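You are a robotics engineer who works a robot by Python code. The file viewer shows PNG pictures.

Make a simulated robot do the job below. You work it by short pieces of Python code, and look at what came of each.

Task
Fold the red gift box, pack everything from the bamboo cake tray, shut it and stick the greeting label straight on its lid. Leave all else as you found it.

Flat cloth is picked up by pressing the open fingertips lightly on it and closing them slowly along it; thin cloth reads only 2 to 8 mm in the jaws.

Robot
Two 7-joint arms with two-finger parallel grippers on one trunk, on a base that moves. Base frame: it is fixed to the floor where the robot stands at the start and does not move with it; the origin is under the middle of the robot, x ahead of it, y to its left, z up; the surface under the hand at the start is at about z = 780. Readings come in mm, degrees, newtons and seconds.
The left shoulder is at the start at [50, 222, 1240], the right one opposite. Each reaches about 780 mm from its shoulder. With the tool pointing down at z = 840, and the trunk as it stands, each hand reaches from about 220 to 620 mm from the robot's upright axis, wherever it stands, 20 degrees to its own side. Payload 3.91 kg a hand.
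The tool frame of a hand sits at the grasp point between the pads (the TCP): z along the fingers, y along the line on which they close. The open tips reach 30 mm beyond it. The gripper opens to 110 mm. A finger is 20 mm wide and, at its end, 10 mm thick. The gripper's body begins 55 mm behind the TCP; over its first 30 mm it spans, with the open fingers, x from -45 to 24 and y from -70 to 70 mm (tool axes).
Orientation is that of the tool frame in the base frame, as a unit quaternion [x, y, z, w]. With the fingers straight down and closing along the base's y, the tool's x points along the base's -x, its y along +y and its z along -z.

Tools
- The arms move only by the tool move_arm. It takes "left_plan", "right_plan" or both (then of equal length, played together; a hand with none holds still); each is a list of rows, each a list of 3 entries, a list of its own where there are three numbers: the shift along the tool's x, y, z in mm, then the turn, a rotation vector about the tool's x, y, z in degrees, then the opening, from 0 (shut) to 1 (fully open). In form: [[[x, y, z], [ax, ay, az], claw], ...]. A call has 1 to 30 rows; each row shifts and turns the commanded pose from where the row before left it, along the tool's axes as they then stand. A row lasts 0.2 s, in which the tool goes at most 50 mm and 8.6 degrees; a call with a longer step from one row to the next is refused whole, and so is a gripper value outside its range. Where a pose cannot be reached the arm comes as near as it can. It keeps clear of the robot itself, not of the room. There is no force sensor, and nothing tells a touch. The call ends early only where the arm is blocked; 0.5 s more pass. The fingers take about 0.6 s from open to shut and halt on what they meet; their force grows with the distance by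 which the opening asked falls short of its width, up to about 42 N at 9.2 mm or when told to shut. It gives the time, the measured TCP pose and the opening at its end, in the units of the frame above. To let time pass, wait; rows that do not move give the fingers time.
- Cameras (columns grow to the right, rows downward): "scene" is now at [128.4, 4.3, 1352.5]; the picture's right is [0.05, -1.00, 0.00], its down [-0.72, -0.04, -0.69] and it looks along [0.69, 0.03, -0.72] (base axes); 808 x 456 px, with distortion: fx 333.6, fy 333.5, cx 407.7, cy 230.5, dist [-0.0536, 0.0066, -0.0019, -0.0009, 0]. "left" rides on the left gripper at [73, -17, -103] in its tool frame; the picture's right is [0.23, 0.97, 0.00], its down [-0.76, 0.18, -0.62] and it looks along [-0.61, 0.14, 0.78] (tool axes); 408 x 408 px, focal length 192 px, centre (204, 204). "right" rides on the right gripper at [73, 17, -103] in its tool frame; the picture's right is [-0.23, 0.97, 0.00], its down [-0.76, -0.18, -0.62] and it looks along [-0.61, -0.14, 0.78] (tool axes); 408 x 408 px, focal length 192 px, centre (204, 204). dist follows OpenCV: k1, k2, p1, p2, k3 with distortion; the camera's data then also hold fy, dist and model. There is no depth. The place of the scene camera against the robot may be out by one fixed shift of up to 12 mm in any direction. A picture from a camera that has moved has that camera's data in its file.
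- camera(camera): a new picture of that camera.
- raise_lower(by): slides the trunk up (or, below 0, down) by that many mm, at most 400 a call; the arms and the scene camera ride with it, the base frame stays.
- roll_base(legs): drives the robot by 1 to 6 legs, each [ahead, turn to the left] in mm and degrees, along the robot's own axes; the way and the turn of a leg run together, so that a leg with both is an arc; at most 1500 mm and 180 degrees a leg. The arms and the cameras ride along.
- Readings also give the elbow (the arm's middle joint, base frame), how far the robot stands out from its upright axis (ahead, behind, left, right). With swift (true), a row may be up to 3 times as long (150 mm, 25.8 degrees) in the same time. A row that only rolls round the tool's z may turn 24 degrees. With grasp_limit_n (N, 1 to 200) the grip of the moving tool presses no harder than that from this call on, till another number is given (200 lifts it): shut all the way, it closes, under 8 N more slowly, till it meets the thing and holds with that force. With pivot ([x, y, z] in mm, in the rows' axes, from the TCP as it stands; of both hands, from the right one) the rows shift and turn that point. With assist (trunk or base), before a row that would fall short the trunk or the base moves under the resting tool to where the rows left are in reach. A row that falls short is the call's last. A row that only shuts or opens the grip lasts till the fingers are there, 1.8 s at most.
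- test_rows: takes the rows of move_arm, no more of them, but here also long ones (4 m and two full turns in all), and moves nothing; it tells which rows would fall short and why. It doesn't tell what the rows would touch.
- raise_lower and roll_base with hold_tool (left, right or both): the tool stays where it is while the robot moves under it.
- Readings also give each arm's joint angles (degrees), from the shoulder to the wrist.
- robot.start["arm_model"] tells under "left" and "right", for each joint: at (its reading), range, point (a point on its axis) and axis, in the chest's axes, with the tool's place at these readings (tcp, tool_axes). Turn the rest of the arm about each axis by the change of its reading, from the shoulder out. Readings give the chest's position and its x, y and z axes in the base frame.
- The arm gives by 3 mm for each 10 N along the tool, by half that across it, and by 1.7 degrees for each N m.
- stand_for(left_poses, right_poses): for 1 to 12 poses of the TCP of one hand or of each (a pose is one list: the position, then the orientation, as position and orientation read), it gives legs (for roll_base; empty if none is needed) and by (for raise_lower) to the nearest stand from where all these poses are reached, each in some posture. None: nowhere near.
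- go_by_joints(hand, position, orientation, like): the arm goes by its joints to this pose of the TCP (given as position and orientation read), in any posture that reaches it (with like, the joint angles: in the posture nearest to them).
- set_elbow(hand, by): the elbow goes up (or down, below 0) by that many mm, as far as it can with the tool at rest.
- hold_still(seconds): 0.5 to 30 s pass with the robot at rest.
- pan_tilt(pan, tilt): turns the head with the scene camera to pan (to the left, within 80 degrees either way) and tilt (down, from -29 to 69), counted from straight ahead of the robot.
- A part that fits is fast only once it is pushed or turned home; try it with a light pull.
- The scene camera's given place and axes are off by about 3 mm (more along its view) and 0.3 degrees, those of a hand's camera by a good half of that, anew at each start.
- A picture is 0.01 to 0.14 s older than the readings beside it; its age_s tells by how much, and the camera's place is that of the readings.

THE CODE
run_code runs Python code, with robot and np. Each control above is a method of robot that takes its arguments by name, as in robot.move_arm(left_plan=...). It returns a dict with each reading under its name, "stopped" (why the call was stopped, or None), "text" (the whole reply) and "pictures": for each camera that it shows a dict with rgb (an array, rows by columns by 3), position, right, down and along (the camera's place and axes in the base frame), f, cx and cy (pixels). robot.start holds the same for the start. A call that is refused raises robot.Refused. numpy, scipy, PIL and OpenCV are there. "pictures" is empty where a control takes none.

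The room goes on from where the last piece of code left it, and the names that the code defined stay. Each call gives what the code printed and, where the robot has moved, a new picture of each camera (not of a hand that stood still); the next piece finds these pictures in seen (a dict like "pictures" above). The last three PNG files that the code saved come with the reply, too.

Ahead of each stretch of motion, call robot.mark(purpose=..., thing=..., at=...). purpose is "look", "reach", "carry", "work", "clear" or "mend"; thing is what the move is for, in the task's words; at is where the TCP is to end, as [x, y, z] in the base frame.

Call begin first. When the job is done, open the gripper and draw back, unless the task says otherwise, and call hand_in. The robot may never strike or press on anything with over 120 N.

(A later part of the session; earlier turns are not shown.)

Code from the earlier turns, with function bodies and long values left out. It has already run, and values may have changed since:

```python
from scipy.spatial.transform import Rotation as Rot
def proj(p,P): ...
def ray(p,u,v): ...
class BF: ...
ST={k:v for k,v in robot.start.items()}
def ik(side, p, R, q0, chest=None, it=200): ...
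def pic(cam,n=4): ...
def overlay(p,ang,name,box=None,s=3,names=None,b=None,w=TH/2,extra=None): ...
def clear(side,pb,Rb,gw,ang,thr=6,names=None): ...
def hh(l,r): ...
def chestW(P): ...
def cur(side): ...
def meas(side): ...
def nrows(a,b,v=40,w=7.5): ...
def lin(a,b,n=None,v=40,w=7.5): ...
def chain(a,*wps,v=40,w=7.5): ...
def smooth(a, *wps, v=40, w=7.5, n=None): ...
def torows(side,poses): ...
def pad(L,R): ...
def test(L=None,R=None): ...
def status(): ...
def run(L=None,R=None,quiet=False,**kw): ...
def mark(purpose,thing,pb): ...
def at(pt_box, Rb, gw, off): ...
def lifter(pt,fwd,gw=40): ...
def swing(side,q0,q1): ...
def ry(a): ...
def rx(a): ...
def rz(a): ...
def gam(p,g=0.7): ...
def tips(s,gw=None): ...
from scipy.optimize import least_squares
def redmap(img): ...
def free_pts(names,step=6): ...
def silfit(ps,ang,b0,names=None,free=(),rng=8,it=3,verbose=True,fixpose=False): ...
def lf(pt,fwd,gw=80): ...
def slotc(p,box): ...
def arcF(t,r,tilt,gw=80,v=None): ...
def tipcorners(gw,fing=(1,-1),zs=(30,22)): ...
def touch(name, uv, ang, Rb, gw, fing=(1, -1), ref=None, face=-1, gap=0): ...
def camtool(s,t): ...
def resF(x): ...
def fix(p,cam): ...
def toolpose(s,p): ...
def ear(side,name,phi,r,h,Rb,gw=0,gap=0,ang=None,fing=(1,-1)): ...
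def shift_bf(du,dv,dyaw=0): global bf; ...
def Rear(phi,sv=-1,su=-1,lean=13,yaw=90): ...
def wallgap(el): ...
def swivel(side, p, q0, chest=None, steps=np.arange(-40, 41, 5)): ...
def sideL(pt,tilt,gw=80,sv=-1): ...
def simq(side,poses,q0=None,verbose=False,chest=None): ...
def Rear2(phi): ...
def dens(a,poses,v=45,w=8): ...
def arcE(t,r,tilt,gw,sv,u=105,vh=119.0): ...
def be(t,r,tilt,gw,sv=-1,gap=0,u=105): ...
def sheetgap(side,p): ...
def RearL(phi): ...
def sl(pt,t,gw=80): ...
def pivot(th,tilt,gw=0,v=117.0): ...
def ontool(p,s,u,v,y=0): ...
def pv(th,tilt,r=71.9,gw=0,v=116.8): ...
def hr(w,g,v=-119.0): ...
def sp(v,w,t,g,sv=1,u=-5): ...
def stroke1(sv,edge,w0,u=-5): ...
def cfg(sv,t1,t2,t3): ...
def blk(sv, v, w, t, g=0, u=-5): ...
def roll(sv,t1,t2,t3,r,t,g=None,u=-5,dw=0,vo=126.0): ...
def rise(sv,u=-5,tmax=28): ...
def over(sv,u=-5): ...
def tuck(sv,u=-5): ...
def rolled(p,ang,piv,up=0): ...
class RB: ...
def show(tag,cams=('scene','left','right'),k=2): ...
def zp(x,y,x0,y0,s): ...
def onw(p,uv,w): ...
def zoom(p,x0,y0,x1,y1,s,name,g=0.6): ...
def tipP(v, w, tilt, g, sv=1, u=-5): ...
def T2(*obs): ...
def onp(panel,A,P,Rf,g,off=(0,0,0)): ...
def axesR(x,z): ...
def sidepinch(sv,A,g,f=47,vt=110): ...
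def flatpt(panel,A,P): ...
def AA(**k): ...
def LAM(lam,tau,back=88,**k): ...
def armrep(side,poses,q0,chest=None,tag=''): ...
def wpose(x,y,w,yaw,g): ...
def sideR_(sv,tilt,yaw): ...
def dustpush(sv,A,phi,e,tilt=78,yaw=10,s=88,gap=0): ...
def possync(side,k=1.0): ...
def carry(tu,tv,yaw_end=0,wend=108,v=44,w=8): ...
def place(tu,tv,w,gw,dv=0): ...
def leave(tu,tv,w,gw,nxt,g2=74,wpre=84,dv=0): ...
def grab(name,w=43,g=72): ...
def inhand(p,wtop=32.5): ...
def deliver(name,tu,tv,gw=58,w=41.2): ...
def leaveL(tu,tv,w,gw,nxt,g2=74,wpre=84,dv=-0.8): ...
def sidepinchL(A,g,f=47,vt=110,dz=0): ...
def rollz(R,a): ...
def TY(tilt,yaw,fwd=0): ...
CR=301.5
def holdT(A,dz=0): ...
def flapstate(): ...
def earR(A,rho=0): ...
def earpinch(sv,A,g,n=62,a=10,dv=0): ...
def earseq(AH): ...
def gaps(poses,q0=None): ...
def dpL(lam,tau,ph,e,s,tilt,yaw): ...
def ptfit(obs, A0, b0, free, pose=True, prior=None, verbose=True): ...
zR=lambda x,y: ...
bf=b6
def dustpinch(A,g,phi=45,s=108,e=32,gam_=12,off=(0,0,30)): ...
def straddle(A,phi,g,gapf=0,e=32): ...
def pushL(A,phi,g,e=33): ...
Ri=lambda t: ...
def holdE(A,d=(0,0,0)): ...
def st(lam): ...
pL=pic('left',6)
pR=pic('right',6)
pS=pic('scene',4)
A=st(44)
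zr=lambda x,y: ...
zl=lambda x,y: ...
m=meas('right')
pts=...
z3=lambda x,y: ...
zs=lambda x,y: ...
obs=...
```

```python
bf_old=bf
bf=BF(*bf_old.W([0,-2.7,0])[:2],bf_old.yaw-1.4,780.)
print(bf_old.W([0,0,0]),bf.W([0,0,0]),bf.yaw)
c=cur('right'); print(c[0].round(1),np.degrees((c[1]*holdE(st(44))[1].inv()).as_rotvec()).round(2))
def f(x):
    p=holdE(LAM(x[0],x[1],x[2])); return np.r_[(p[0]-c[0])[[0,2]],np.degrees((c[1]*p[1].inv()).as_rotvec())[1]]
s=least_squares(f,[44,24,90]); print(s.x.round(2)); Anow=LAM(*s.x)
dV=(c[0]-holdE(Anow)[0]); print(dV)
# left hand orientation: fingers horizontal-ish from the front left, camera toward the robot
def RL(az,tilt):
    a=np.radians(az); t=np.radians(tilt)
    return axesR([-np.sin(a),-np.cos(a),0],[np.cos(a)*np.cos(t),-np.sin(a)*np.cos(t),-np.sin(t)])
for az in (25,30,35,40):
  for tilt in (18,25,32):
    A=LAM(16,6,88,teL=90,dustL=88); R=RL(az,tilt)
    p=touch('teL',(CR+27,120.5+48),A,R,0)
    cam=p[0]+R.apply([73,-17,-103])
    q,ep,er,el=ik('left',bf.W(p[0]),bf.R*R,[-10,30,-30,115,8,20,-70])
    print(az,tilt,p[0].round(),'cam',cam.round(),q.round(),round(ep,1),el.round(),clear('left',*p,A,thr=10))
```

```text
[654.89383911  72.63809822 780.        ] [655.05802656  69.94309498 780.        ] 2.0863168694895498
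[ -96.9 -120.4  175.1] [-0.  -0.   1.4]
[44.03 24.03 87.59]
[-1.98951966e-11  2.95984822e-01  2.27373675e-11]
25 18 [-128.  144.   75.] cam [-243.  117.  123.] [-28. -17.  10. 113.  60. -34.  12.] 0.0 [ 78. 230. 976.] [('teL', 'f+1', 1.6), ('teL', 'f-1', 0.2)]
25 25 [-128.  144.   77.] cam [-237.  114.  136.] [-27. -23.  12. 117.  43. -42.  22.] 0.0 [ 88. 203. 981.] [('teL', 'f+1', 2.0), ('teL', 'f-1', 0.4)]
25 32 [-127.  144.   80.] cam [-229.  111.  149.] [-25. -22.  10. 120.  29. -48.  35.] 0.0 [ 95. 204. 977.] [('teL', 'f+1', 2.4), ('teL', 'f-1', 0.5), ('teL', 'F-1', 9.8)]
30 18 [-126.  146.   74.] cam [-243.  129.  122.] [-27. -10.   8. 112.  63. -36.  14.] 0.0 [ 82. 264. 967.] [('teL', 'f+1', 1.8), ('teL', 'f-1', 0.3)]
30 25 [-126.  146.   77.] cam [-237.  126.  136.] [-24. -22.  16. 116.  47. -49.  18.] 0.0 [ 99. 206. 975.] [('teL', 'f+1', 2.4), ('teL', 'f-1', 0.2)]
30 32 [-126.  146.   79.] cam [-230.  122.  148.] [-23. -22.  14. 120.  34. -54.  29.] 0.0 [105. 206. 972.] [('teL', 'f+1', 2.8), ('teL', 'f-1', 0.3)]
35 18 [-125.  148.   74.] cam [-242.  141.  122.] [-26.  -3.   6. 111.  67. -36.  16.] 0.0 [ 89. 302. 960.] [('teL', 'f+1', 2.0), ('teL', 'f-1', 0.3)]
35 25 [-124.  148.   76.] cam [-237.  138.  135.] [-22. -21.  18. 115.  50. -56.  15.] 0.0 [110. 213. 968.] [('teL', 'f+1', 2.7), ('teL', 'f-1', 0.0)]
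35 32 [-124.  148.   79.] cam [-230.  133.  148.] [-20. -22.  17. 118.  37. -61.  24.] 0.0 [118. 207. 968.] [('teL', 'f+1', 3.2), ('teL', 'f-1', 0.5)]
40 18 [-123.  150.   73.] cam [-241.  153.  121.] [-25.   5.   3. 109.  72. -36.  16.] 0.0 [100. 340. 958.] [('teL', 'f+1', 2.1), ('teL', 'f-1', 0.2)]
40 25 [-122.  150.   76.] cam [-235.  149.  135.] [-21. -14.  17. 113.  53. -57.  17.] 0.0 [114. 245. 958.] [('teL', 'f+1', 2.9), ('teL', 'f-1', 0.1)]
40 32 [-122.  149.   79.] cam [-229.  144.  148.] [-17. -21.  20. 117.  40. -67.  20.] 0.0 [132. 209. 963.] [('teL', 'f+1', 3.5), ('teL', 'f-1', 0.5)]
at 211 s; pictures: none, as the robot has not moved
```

```python
def HE(lam,tau,d=(0,0,0),back=87.6,yaw=0.0):
    A=LAM(lam,tau,back,dustL=88); p=holdE(A,np.array(d,float)+[0,0.3,0]); return (p[0],Rot.from_euler('z',yaw,degrees=True)*p[1],0),A
RE=RL(35,22)
def earL(A,phi,gap=0,f=27,e=48,R=None): 
    A=dict(A,teL=phi); return touch('teL',(CR+f,120.5+e),A,R or RE,0,gap=gap),A
c=cur('left')
A16=HE(16,6)[1]
W1=(c[0]+c[1].apply([0,0,-70])+[0,4,0],rollz(c[1],-8),30)
W3=earL(A16,0,gap=14,e=45)[0]
Rm=c[1]*Rot.from_rotvec((c[1].inv()*RE).as_rotvec()*0.55)
W2=(np.array([-150,232,150.]),Rm,0)
print(W1[0].round(),W3[0].round())
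Ls=smooth(c,W1,W2,W3,v=35,w=8)
n=len(Ls); print(n)
key=[(44,24),(35,17),(25,10),(20,8),(16,6)]
def keyat(t):
    lam=np.interp(t,[0,1],[44,16]); tau=np.interp(lam,[16,20,25,35,44],[6,8,10,17,24]); return lam,tau
Rs=[];As=[]
for i in range(n):
    t=np.clip((i+1-3)/(n-5),0,1); lam,tau=keyat(t); p,A=HE(lam,tau,yaw=1.4*(1-t)); Rs.append(p); As.append(A)
    print(i,round(lam),Ls[i][0].round(),clear('left',*Ls[i],A,thr=12))
Lf=[earL(A16,phi,e=e)[0] for phi,e in ((0,45),(15,45),(30,45),(45,46),(60,47),(72,48),(80,48),(84,48))]
for p,phi in zip(Lf,(0,15,30,45,60,72,80,84)): print(phi,p[0].round(),clear('left',*p,dict(A16,teL=phi),thr=8))
simq('left',Ls+Lf,verbose=True); simq('right',Rs);
test(Ls+Lf,Rs)
```

```text
[-111.  165.  125.] [-109.  183.  153.]
14
0 44 [-87. 140. 119.] []
1 44 [-108.  162.  124.] []
2 44 [-119.  178.  128.] []
3 41 [-129.  194.  134.] []
4 38 [-137.  208.  139.] []
5 35 [-144.  220.  144.] []
6 32 [-148.  228.  147.] []
7 28 [-150.  232.  150.] []
8 25 [-149.  231.  151.] []
9 22 [-146.  228.  151.] []
10 19 [-140.  221.  152.] []
11 16 [-132.  212.  152.] []
12 16 [-122.  199.  153.] []
13 16 [-109.  183.  153.] []
0 [-112.  183.  139.] [('teL', 'f+1', 0.3)]
15 [-112.  186.  127.] [('teL', 'f+1', 0.2)]
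30 [-114.  182.  116.] [('teL', 'f+1', 0.0), ('teL', 'f-1', 7.4)]
45 [-116.  176.  106.] [('teL', 'f+1', 0.6), ('teL', 'f-1', 5.5)]
60 [-119.  168.   96.] [('teL', 'f+1', 0.4), ('teL', 'f-1', 3.1)]
72 [-121.  161.   87.] [('teL', 'f+1', 0.4), ('teL', 'f-1', 0.9)]
80 [-123.  155.   81.] [('teL', 'f+1', 0.7), ('teL', 'f-1', 0.2)]
84 [-123.  152.   78.] [('teL', 'f+1', 1.4), ('teL', 'f-1', 0.1)]
[-87. 140. 119.] [ -9.  42. -30. 107.  10.   5.  19.] 0.0 0.0 [ 199.  496. 1007.]
[-108.  162.  124.] [-16.  45. -26. 111.  13.   8.  21.] 0.0 0.0 [ 178.  512. 1023.]
[-119.  178.  128.] [-21.  47. -22. 113.  16.   8.  24.] 0.0 0.0 [ 163.  520. 1034.]
[-129.  194.  134.] [-26.  48. -17. 116.  21.   8.  28.] 0.0 0.0 [ 148.  527. 1045.]
[-137.  208.  139.] [-31.  49. -13. 118.  25.   8.  32.] 0.0 0.0 [ 136.  533. 1056.]
[-144.  220.  144.] [-35.  50.  -9. 121.  29.   7.  35.] 0.0 0.0 [ 126.  538. 1066.]
[-148.  228.  147.] [-38.  50.  -6. 122.  33.   6.  39.] 0.0 0.0 [ 118.  540. 1073.]
[-150.  232.  150.] [-40.  50.  -4. 124.  37.   3.  43.] 0.0 0.0 [ 112.  539. 1075.]
[-149.  231.  151.] [-40.  48.  -3. 125.  40.  -0.  46.] 0.0 0.0 [ 108.  535. 1072.]
[-146.  228.  151.] [-39.  46.  -2. 126.  44.  -4.  49.] 0.0 0.0 [ 105.  527. 1063.]
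[-140.  221.  152.] [-37.  43.  -2. 127.  46. -10.  53.] 0.0 0.0 [ 104.  514. 1048.]
[-132.  212.  152.] [-34.  38.  -1. 127.  47. -17.  56.] 0.0 0.0 [ 104.  495. 1028.]
[-122.  199.  153.] [-29.  31.  -1. 127.  47. -25.  61.] 0.0 0.0 [ 108.  468. 1005.]
[-109.  183.  153.] [-25.  25.  -1. 126.  44. -32.  66.] 0.0 0.0 [119. 438. 983.]
[-112.  183.  139.] [-25.  26.  -3. 124.  45. -29.  65.] 0.0 0.0 [116. 440. 985.]
[-112.  186.  127.] [-26.  27.  -4. 122.  47. -27.  63.] 0.0 0.0 [117. 445. 987.]
[-114.  182.  116.] [-26.  26.  -5. 120.  47. -25.  62.] 0.0 0.0 [116. 443. 986.]
[-116.  176.  106.] [-25.  25.  -7. 118.  47. -23.  61.] 0.0 0.0 [115. 438. 984.]
[-119.  168.   96.] [-25.  24.  -8. 117.  46. -22.  60.] 0.0 0.0 [115. 432. 981.]
[-121.  161.   87.] [-25.  23. -10. 115.  45. -20.  59.] 0.0 0.0 [115. 426. 978.]
[-123.  155.   81.] [-25.  22. -10. 114.  44. -20.  58.] 0.0 0.0 [114. 421. 976.]
[-123.  152.   78.] [-25.  22. -11. 114.  44. -19.  58.] 0.0 0.0 [114. 419. 975.]
left wallgap  maxerr 0.0 qmin [-40.  22. -30. 107.  10. -32.  19.] qmax [ -9.  50.  -1. 127.  47.   8.  66.] end [-25.  22. -11. 114.  44. -19.  58.]
right wallgap [67, 67, 67, 64, 60, 57, 53, 50, 47, 44, 41, 39, 39, 39] maxerr 0.0 qmin [  18.   24.  -52.  115.    8. -101.   44.] qmax [ 33.  31. -45. 119.  28. -82.  51.] end [ 18.  31. -52. 119.   8. -82.  51.]
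test 22 rows: every row is in reach
at 211 s; pictures: scene
```

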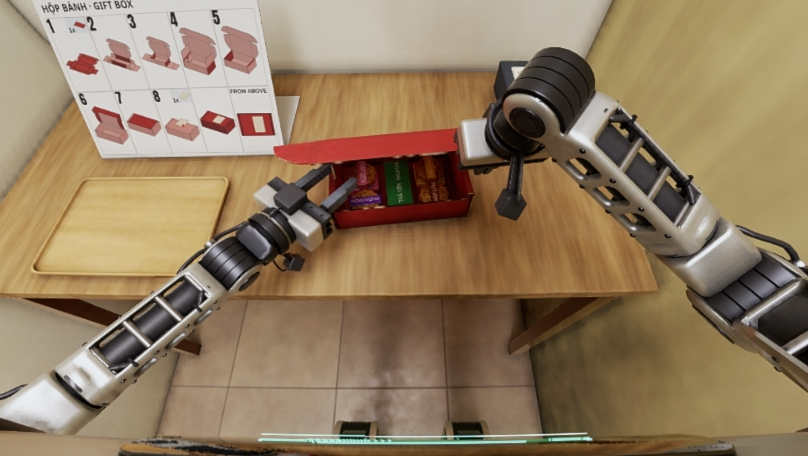

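```python
def keyat(t):
    lam=np.interp(t,[0,1],[44,16]); tau=np.interp(lam,[16,20,25,35,44],[4,5,8,16,24]); return lam,tau
A16=HE(16,4)[1]
W3=earL(A16,0,gap=20,e=45)[0]
W2=(np.array([-146,228,150.]),Rm,0)
Ls=smooth(cur('left'),W1,W2,W3,v=35,w=8); n=len(Ls); Rs=[]
for i in range(n):
    t=np.clip((i+1-2)/(n-4),0,1); lam,tau=keyat(t); p,A=HE(lam,tau,yaw=1.4*(1-t)); Rs.append(p)
    print(i,round(lam),Ls[i][0].round(),clear('left',*Ls[i],A,thr=16),flatpt('teR',A,[306.8,-181,1.25]).round(1))
if 'every row' in test(Ls,Rs):
    mark('work','lid of the gift box',Rs[-1][0]); run(Ls,Rs); print(wallgap(np.array(ST['right_elbow'])))
show('c3_06')
```

```text
0 44 [-87. 141. 119.] [] [ -58.4 -120.5  122.9]
1 44 [-108.  162.  124.] [] [ -58.4 -120.5  122.9]
2 41 [-119.  178.  128.] [] [ -63.3 -120.5  117.1]
3 38 [-127.  192.  133.] [] [ -67.9 -120.5  111.1]
4 36 [-135.  206.  138.] [] [ -72.2 -120.5  104.8]
5 33 [-140.  217.  142.] [] [ -76.  -120.5   98.3]
6 30 [-144.  224.  146.] [] [ -79.4 -120.5   91.5]
7 27 [-146.  228.  149.] [] [ -82.5 -120.5   84.6]
8 24 [-145.  227.  152.] [] [ -85.2 -120.5   77.4]
9 22 [-142.  224.  154.] [] [ -87.1 -120.5   70. ]
10 19 [-137.  219.  156.] [] [ -88.2 -120.5   62.2]
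11 16 [-129.  210.  157.] [] [ -88.4 -120.5   54.3]
12 16 [-119.  198.  159.] [] [ -88.4 -120.5   54.3]
13 16 [-107.  184.  159.] [] [ -88.4 -120.5   54.3]
test 14 rows: every row is in reach
left meas [-105.8  181.9  157.6] err [ 1.  -1.7 -1.7] rot [-0.1 -1.   0.5] w 0.0 q [-24.  23.  -1. 126.  44. -33.  65.] elbow [120. 431. 980.]
right meas [-134.4 -121.    99.8] err [-0.5 -0.6 -0.8] rot [-0.2 -0.5  0.3] w 1.9 q [ 19.  30. -51. 118.  10. -84.  50.] elbow [ 255. -283.  988.]
clock 214.5 chest [135.6, 87.6, 1236.3]
40.55016800000001
at 214 s; pictures: scene, right, left, c3_06_scene.png, c3_06_left.png, c3_06_right.png
```

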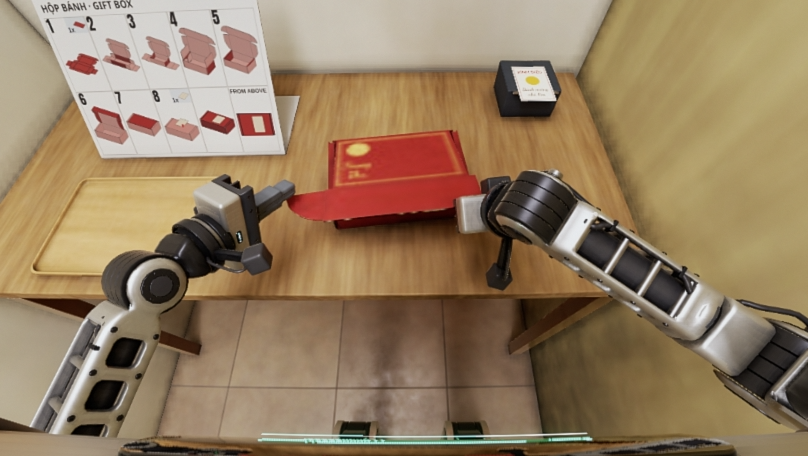

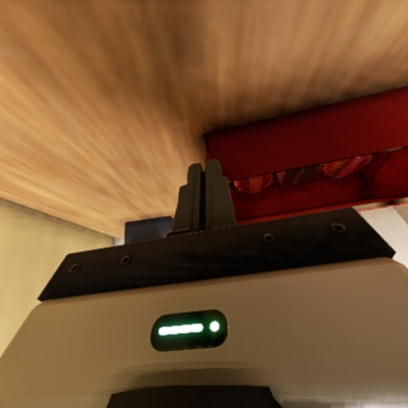

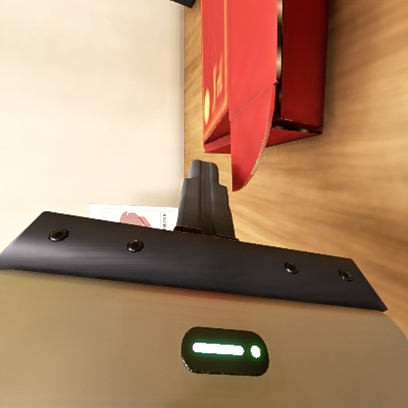

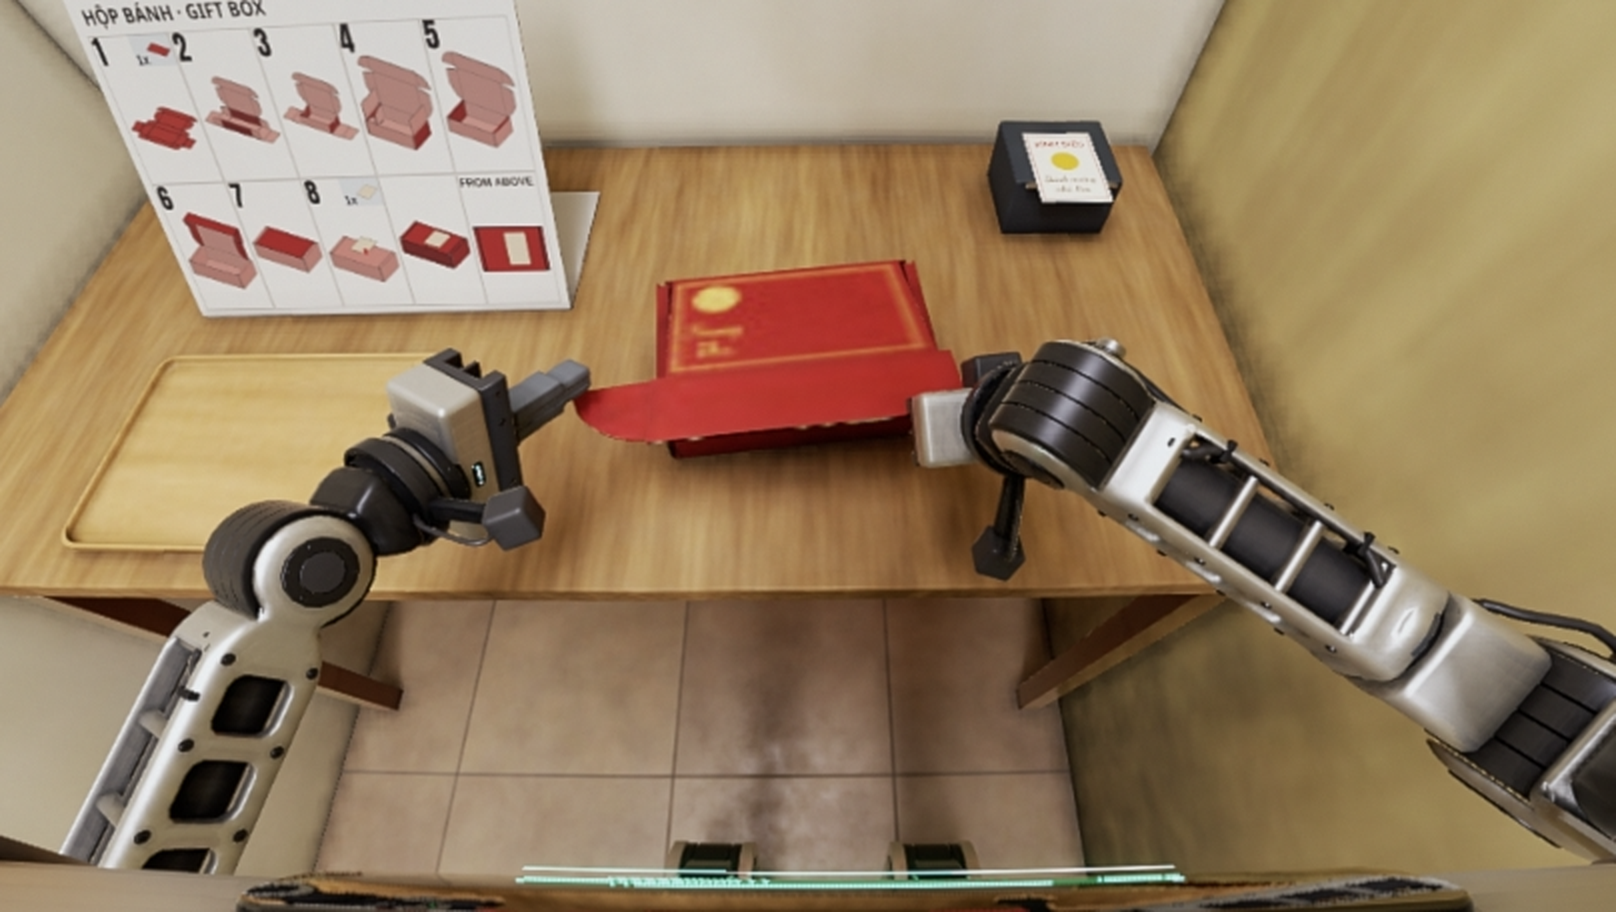

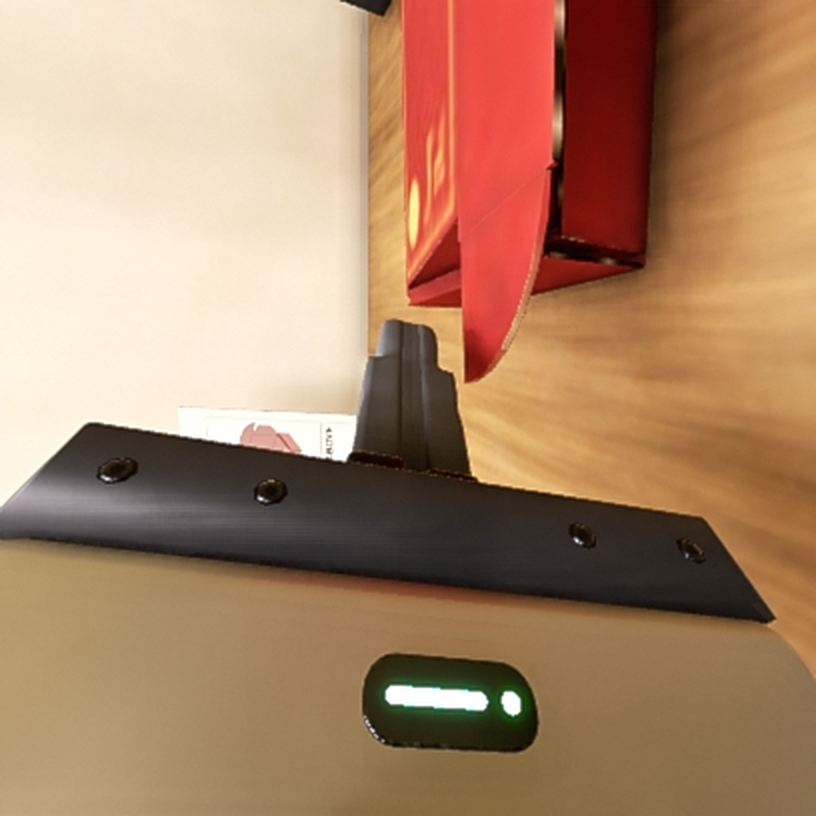

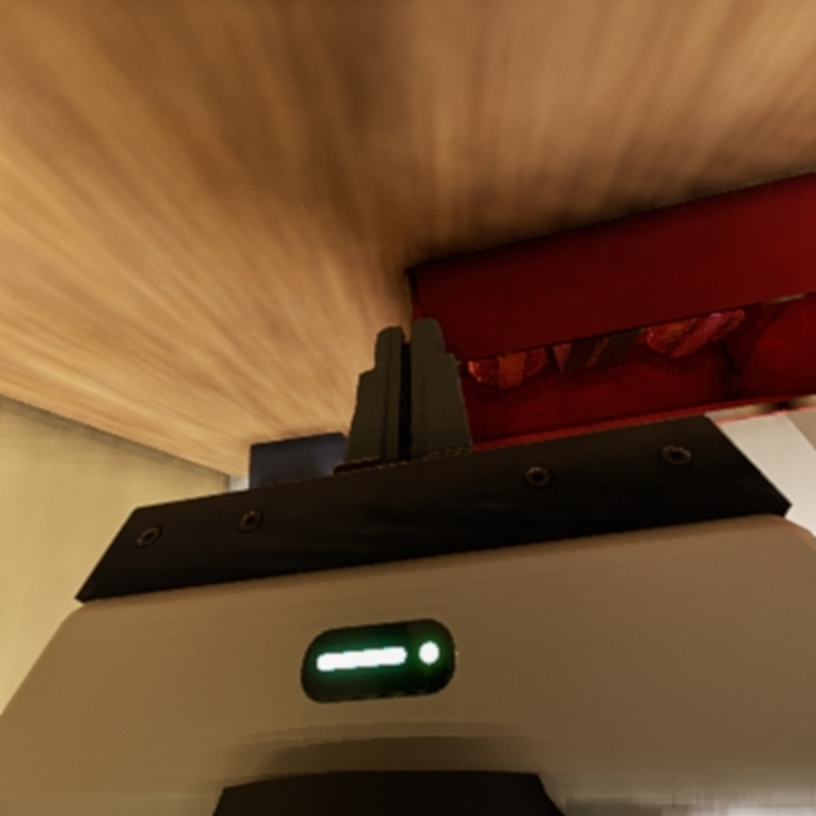

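```python
pL=pic('left',6); pR=pic('right',6); pS=pic('scene',6); pS_lab=pS
A=A16
overlay(pL,A,'c3_07a.png',(170,0,350,220),5,names=['front','sideL','lid','tuck','teL'],w=0)
overlay(pS,A,'c3_07b.png',(270,115,500,250),6,names=['front','lid','tuck','teL','spineL','spineR'],w=0)
zoom(pR,175,115,255,195,12,'c3_07c.png',0.45)
```

```text
at 214 s; pictures: c3_07a.png, c3_07b.png, c3_07c.png
```

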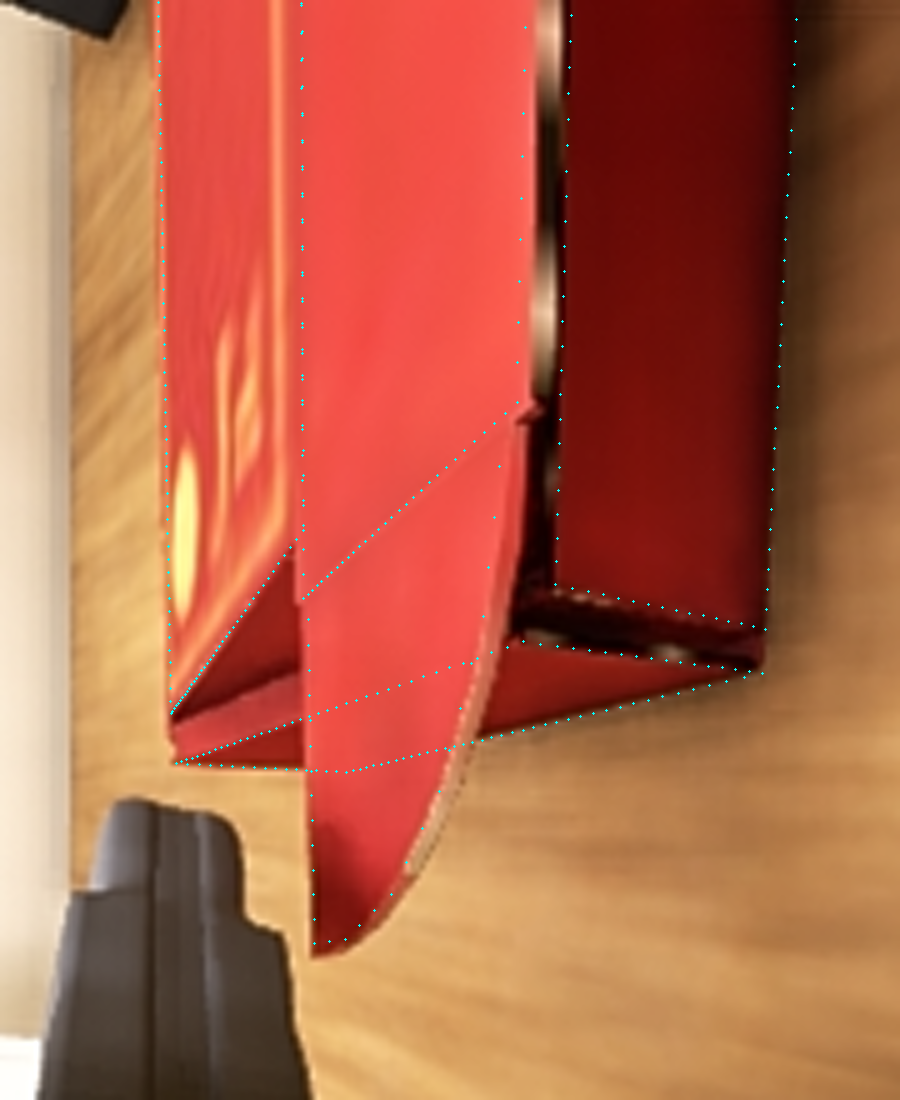

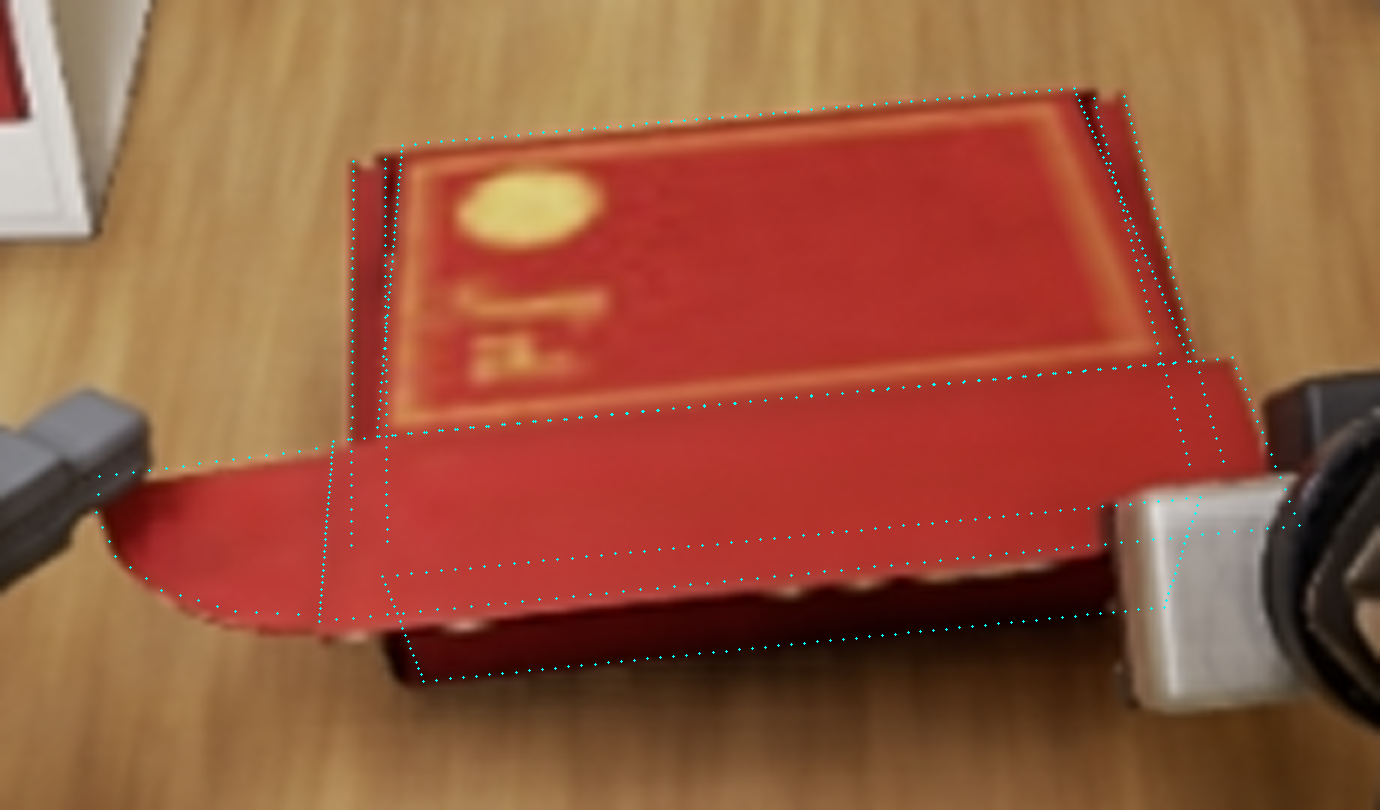

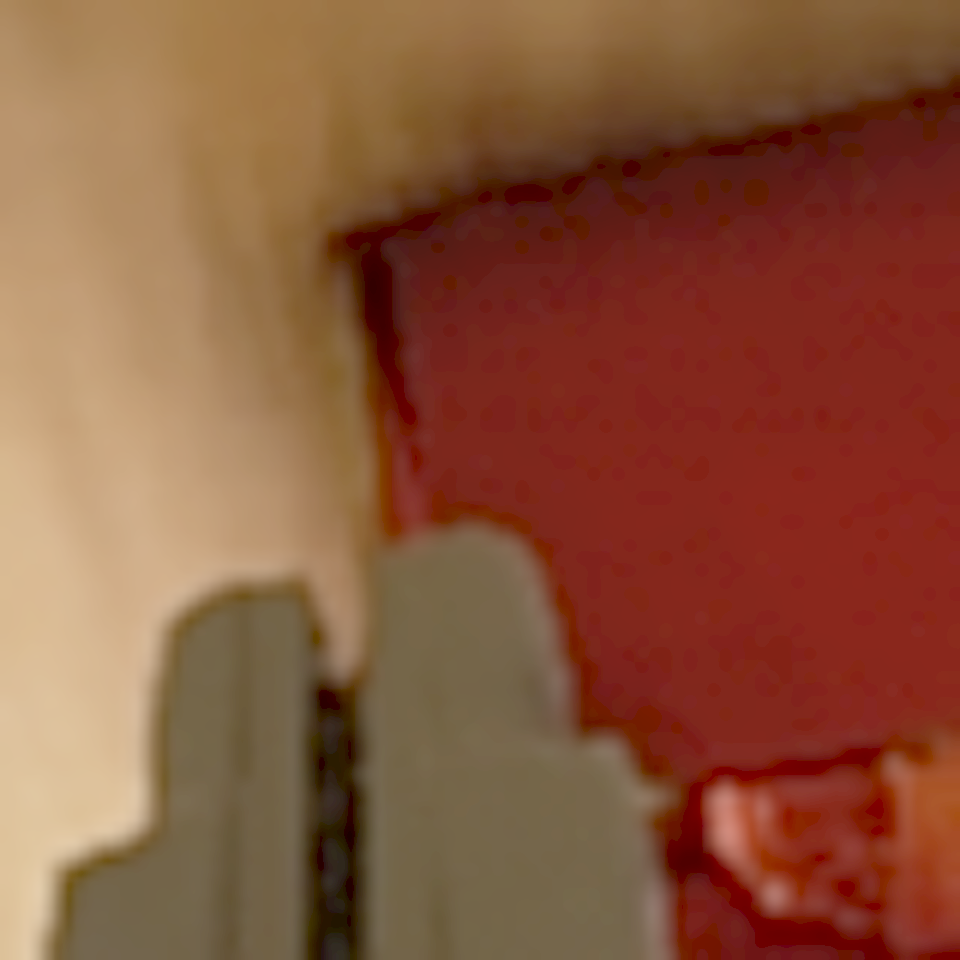

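```python
def onu(p,uv,u):
    c,r=ray(p,uv[0],uv[1]); c=bf.B(c); r=bf.R.inv().apply(r); return c+r*(u-c[0])/r[0]
def toolpt(p,side,Pb):
    # box-frame point -> tool frame, using the camera pose stored in the picture (so that reading noise cancels)
    m=meas(side); return m[1].inv().apply(Pb-m[0])
zz=lambda x,y: zp(x,y,175,115,12)
for nm,xy,u in (('wall',(345,290),-78),('wall',(356,420),-78),('wall',(364,520),-78),('corner',(402,280),-78.5),('corner',(418,420),-80),('corner',(428,510),-81)):
    P=onu(pR,zz(*xy),u); print(nm,P.round(1),toolpt(pR,'right',P).round(1))
m=meas('right')
for z in (10,0,-10): print('gap pred',(proj(pR,bf.W(m[0]+m[1].apply([10,0,z])))-[175,115]+0.5)*12-0.5)
print('ear tip in tool',toolpt(pR,'right',flatpt('teR',A16,[306.8,-181,1.25])))
a=pR['rgb'].astype(float)
np.set_printoptions(linewidth=200)
for y in (140,146,152,158): print(y,a[y,200:214,0].round().astype(int),a[y,200:214,1].round().astype(int))
for y in (175,182,190): print(y,a[y,197:210,1].round().astype(int))
```

```text
wall [ -78.  -125.2    9.8] [ -1.3  -4.  106.2]
wall [ -78.  -125.8   24.1] [-8.8 -4.7 94. ]
wall [ -78.  -126.3   34.7] [-14.3  -5.2  84.9]
corner [ -78.5 -119.8   10.5] [ -1.3   1.4 105.3]
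corner [ -80.  -120.1   27. ] [-8.6  1.  90.4]
corner [ -81.  -120.3   37.1] [-13.    0.8  81.3]
gap pred [359.43237529 685.04615192]
gap pred [359.36864422 777.38427195]
gap pred [359.29616764 882.39353422]
ear tip in tool [-15.62044045   0.54154793  62.82273696]
140 [59 56 51 48 30 14  9 14 24 31 35 36 36 38] [28 26 23 22 10  0  0  0  3  3  3  2  2  3]
146 [73 66 61 60 59 42 30 24 29 40 46 48 49 50] [37 33 30 31 31 14  4  0  0  4  4  4  4  4]
152 [90 83 77 72 72 69 54 50 50 46 50 52 53 54] [50 44 40 38 38 33 14  6  5  1  4  4  4  4]
158 [104  96  91  86  75  68  60  54  59  63  56  47  43  46] [60 54 50 47 38 31 18  6  6 10  8  6  7 12]
175 [31 32 32 16  5  5  4  6 21 33 33 33 34]
182 [31 32 32 16  7  5  3  1 15 32 34 33 32]
190 [30 30 30 13  2  2  3  2 15 33 33 32 32]
at 214 s; pictures: none, as the robot has not moved
```

```python
Lf=[earL(A16,0,e=45,gap=4)[0]]+[earL(A16,phi,e=e)[0] for phi,e in ((12,45),(26,45),(42,46),(57,47),(70,48),(79,48),(84,48))]
for p in Lf: print(p[0].round(1))
if 'every row' in test(Lf,None):
    mark('work','left ear of the tuck flap',Lf[-1][0]); run(Lf,None)
show('c3_08',('scene','left'))
pL=pic('left',6)
overlay(pL,dict(A16,teL=84),'c3_08o.png',(150,70,310,230),6,names=['front','sideL','tuck','teL'],w=1.25)
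```

```text
[-110.2  183.7  143.6]
[-111.9  185.9  130.5]
[-114.2  183.3  120.2]
[-116.9  177.7  109. ]
[-119.2  170.    99.2]
[-121.7  162.1   89.5]
[-123.8  155.5   82.5]
[-124.7  152.4   79.2]
test 8 rows: every row is in reach
left meas [-122.6  152.    78.7] err [ 2.1 -0.4 -0.5] rot [-0.2 -1.1  0.3] w 0.0 q [-25.  21. -11. 113.  45. -18.  55.] elbow [112. 416. 974.]
right meas [-134.5 -121.    99.7] err [-0.6 -0.6 -0.9] rot [-0.3 -0.4  0.2] w 1.9 q [ 19.  30. -51. 118.  10. -84.  50.] elbow [ 255. -283.  988.]
clock 216.4 chest [135.7, 87.6, 1236.3]
at 216 s; pictures: scene, left, c3_08_scene.png, c3_08_left.png, c3_08o.png
```

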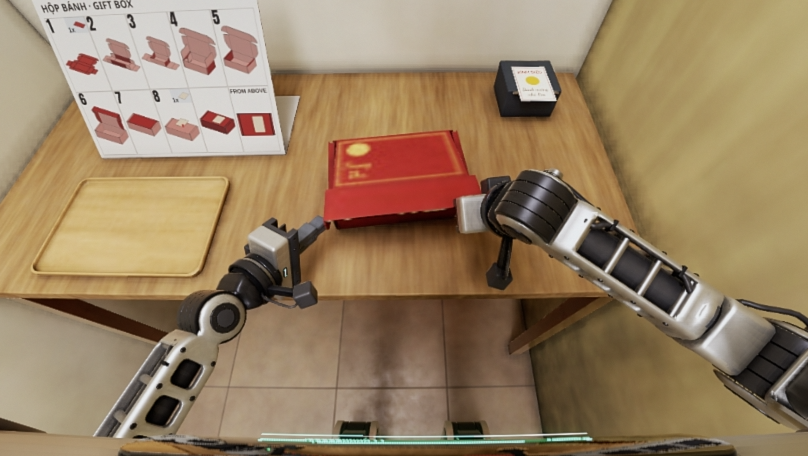

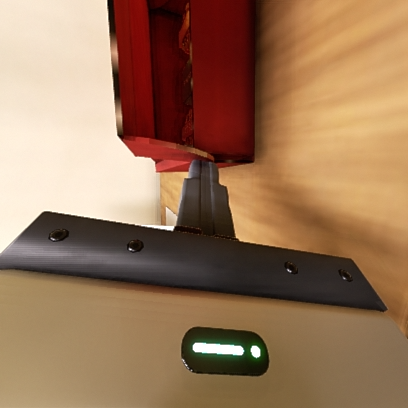

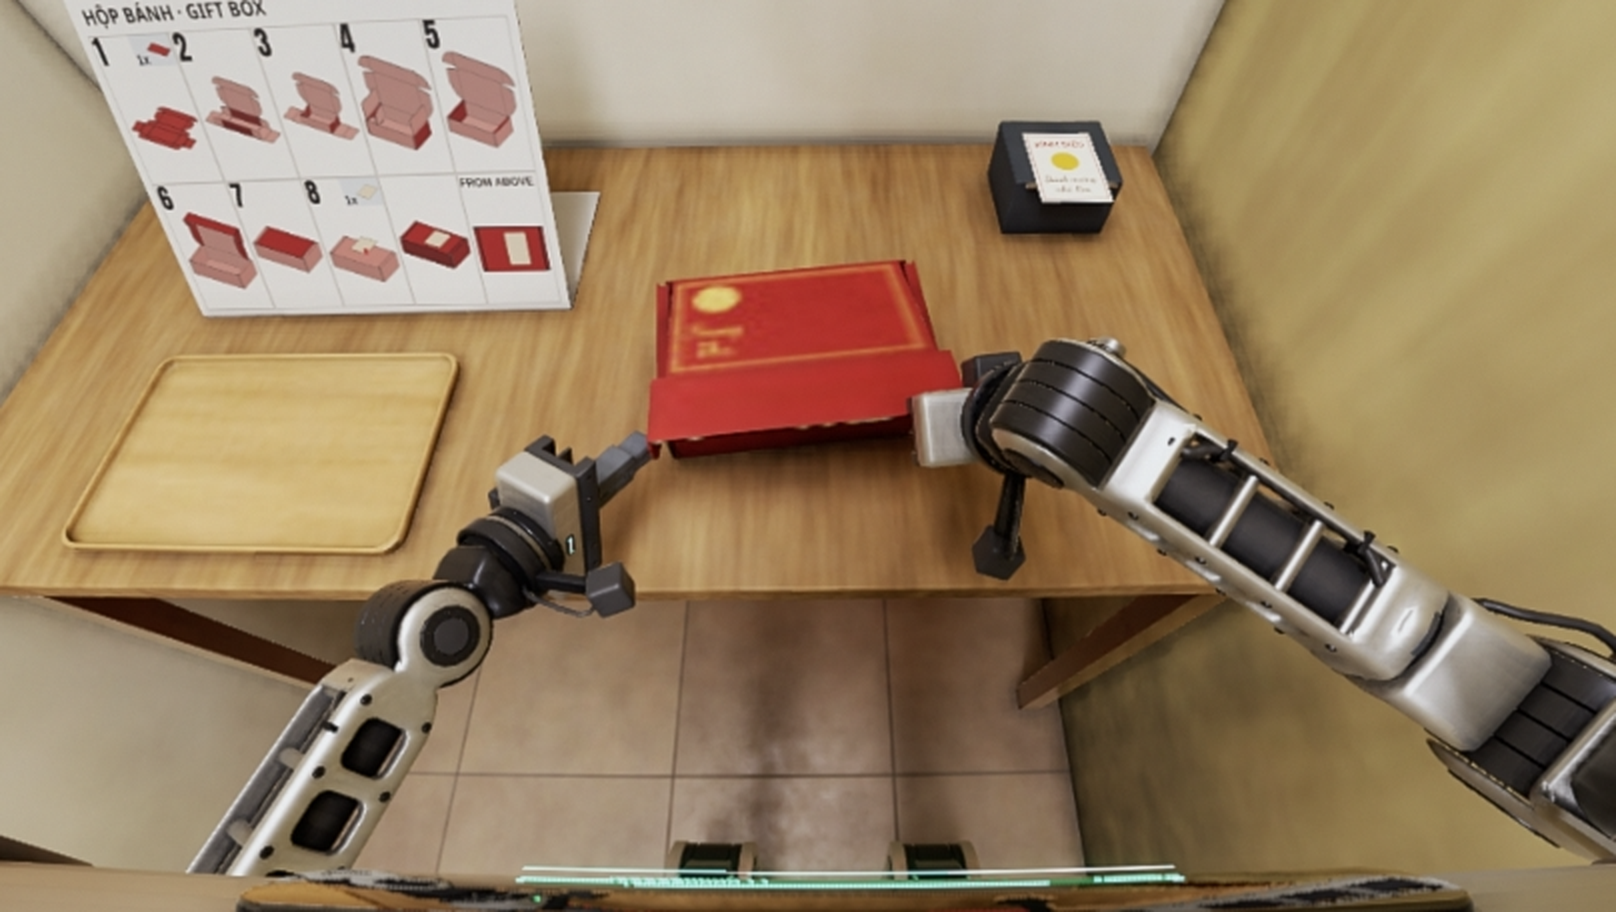

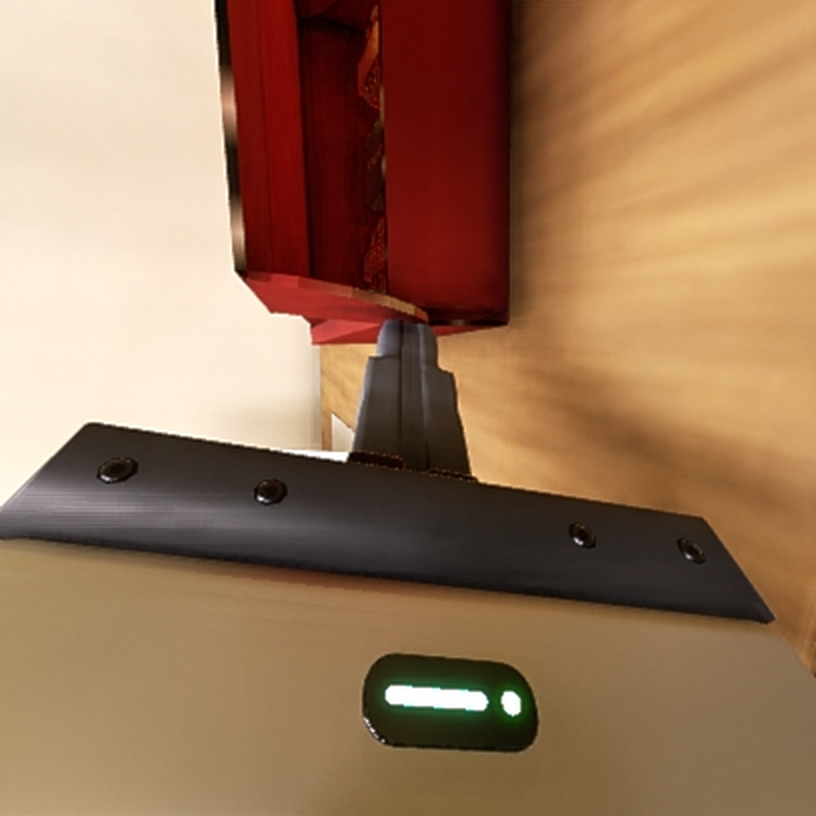

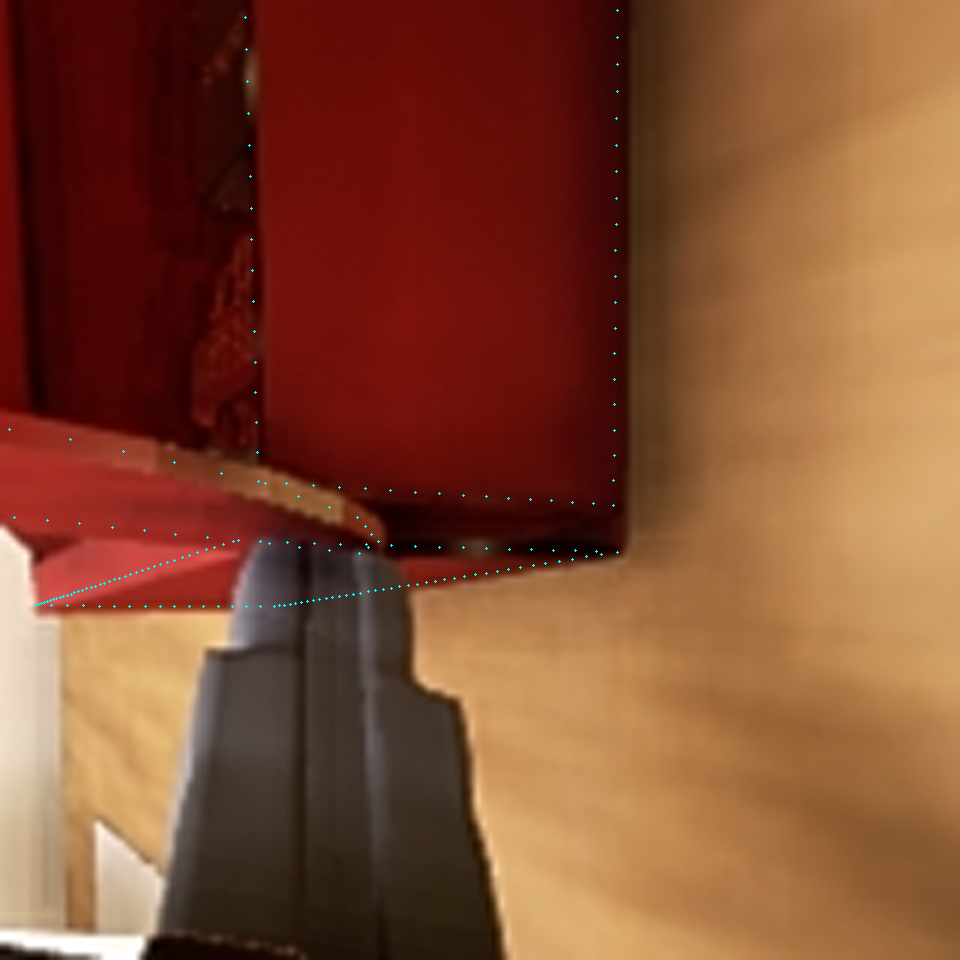

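```python
pL=pic('left',10)
zoom(pL,180,130,265,180,16,'c3_09a.png',0.45)
print(bf.B(pL['position']))
```

```text
[-237.68909096  143.31701075  127.69481847]
at 216 s; pictures: c3_09a.png
```

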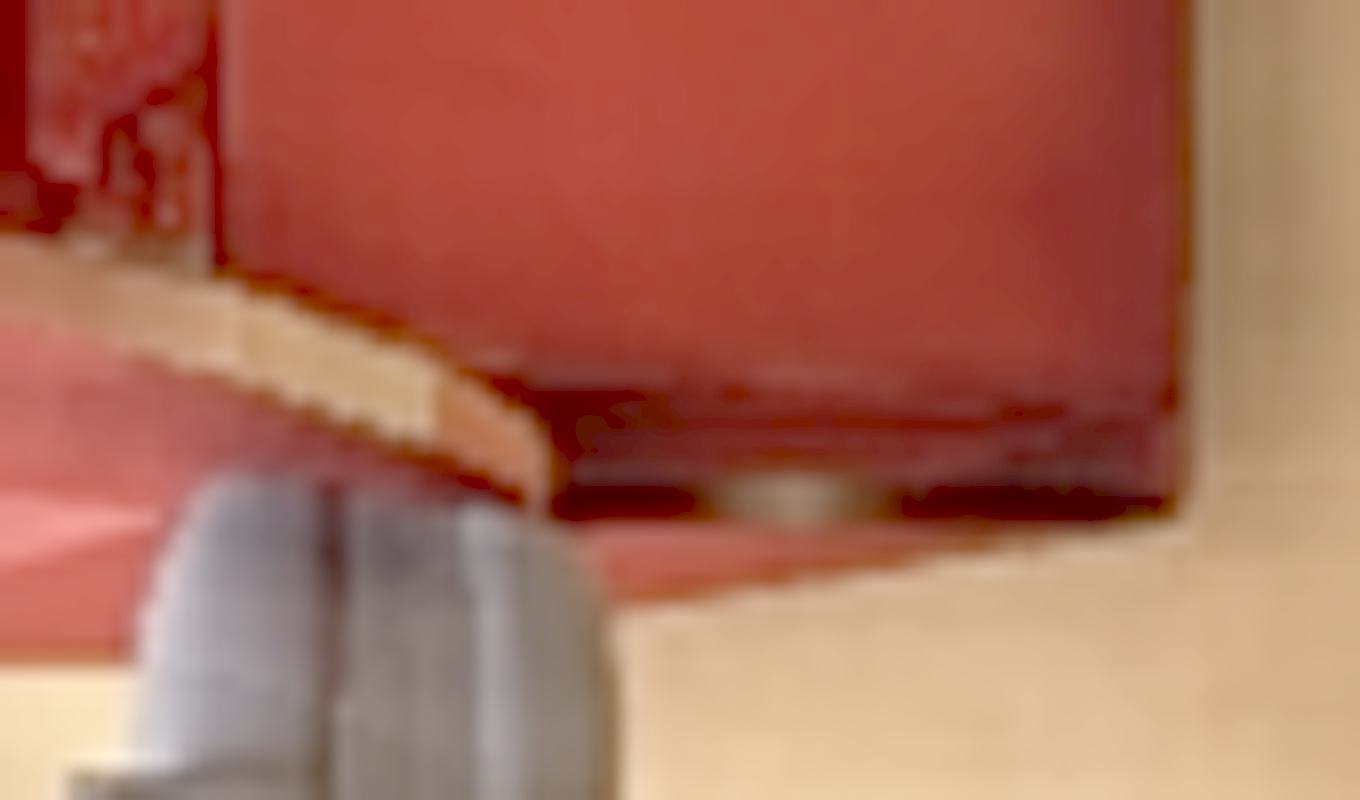

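```python
zz=lambda x,y: zp(x,y,180,130,16)
for nm,xy,u in (('wall in',(620,483),-78),('wall out',(620,521),-78),('wall in',(800,478),-78),('wall out',(800,524),-78),('wall in',(1100,485),-78),('wall out',(1100,522),-78),('corner',(600,388),-82),('corner',(900,420),-80),('corner2',(600,360),-82),('tip out',(548,512),-88.4),('facet out',(438,445),-102.5),('facet in',(438,378),-102.5),('facet2 out',(240,375),-118),('facet2 in',(240,295),-118)):
    print(nm,onu(pL,zz(*xy),u).round(1))
for P in [(303.8,120.5),(306.8,181),(320.8,180),(337.8,173),(351.8,160)]: print(flatpt('teL',dict(A16,teL=85),[*P,1.25]).round(1))
```

```text
wall in [-78.  123.7  40.4]
wall out [-78.  125.8  40.4]
wall in [-78.  123.1  28.2]
wall out [-78.  125.7  28.2]
wall in [-78.  122.9   6.3]
wall out [-78.  125.2   6.2]
corner [-82.  119.   43.8]
corner [-80.  119.7  22.4]
corner2 [-82.  117.4  43.7]
tip out [-88.4 126.6  50.5]
facet out [-102.5  125.2   63.6]
facet in [-102.5  122.    63.6]
facet2 out [-118.   124.7   79.9]
facet2 in [-118.   121.5   79.8]
[-72.8 120.5 112.8]
[-88.3 125.8  54.5]
[-101.8  125.7   58.4]
[-117.   125.1   68.7]
[-128.   123.9   84.3]
at 216 s; pictures: none, as the robot has not moved
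```

```python
Ls=[];Rs=[]
for lam,tau,phi in ((15,5.5,86),(14,7,87.5)):
    p,A=HE(lam,tau); Rs.append(p); Ls.append(earL(A,phi)[0]); print(p[0].round(1),Ls[-1][0].round(1),flatpt('teR',A,[306.8,-181,1.25]).round(1))
if 'every row' in test(Ls,Rs):
    mark('work','ears of the tuck flap',Rs[-1][0]); run(Ls,Rs)
A14=A
pL=pic('left',10); pR=pic('right',10)
zoom(pL,180,130,265,180,16,'c3_10a.png',0.45); zoom(pR,175,115,255,195,12,'c3_10b.png',0.45)
```

```text
[-134.  -120.4   95.2] [-124.  151.   74.] [ -86.5 -120.5   50.9]
[-134.  -120.4   89.8] [-123.   149.9   69.1] [ -84.6 -120.5   47.6]
test 2 rows: every row is in reach
left meas [-123.3  147.8   67.9] err [-0.3 -2.1 -1.2] rot [-0.  -1.   0.2] w 0.0 q [-24.  21. -12. 111.  46. -16.  55.] elbow [116. 414. 976.]
right meas [-133.2 -121.5   89.1] err [ 0.8 -1.1 -0.7] rot [-0.4 -0.3  0.2] w 1.9 q [ 16.  31. -52. 118.   3. -78.  52.] elbow [ 238. -287.  990.]
clock 217.1 chest [135.6, 87.4, 1236.3]
at 217 s; pictures: scene, right, left, c3_10a.png, c3_10b.png
```

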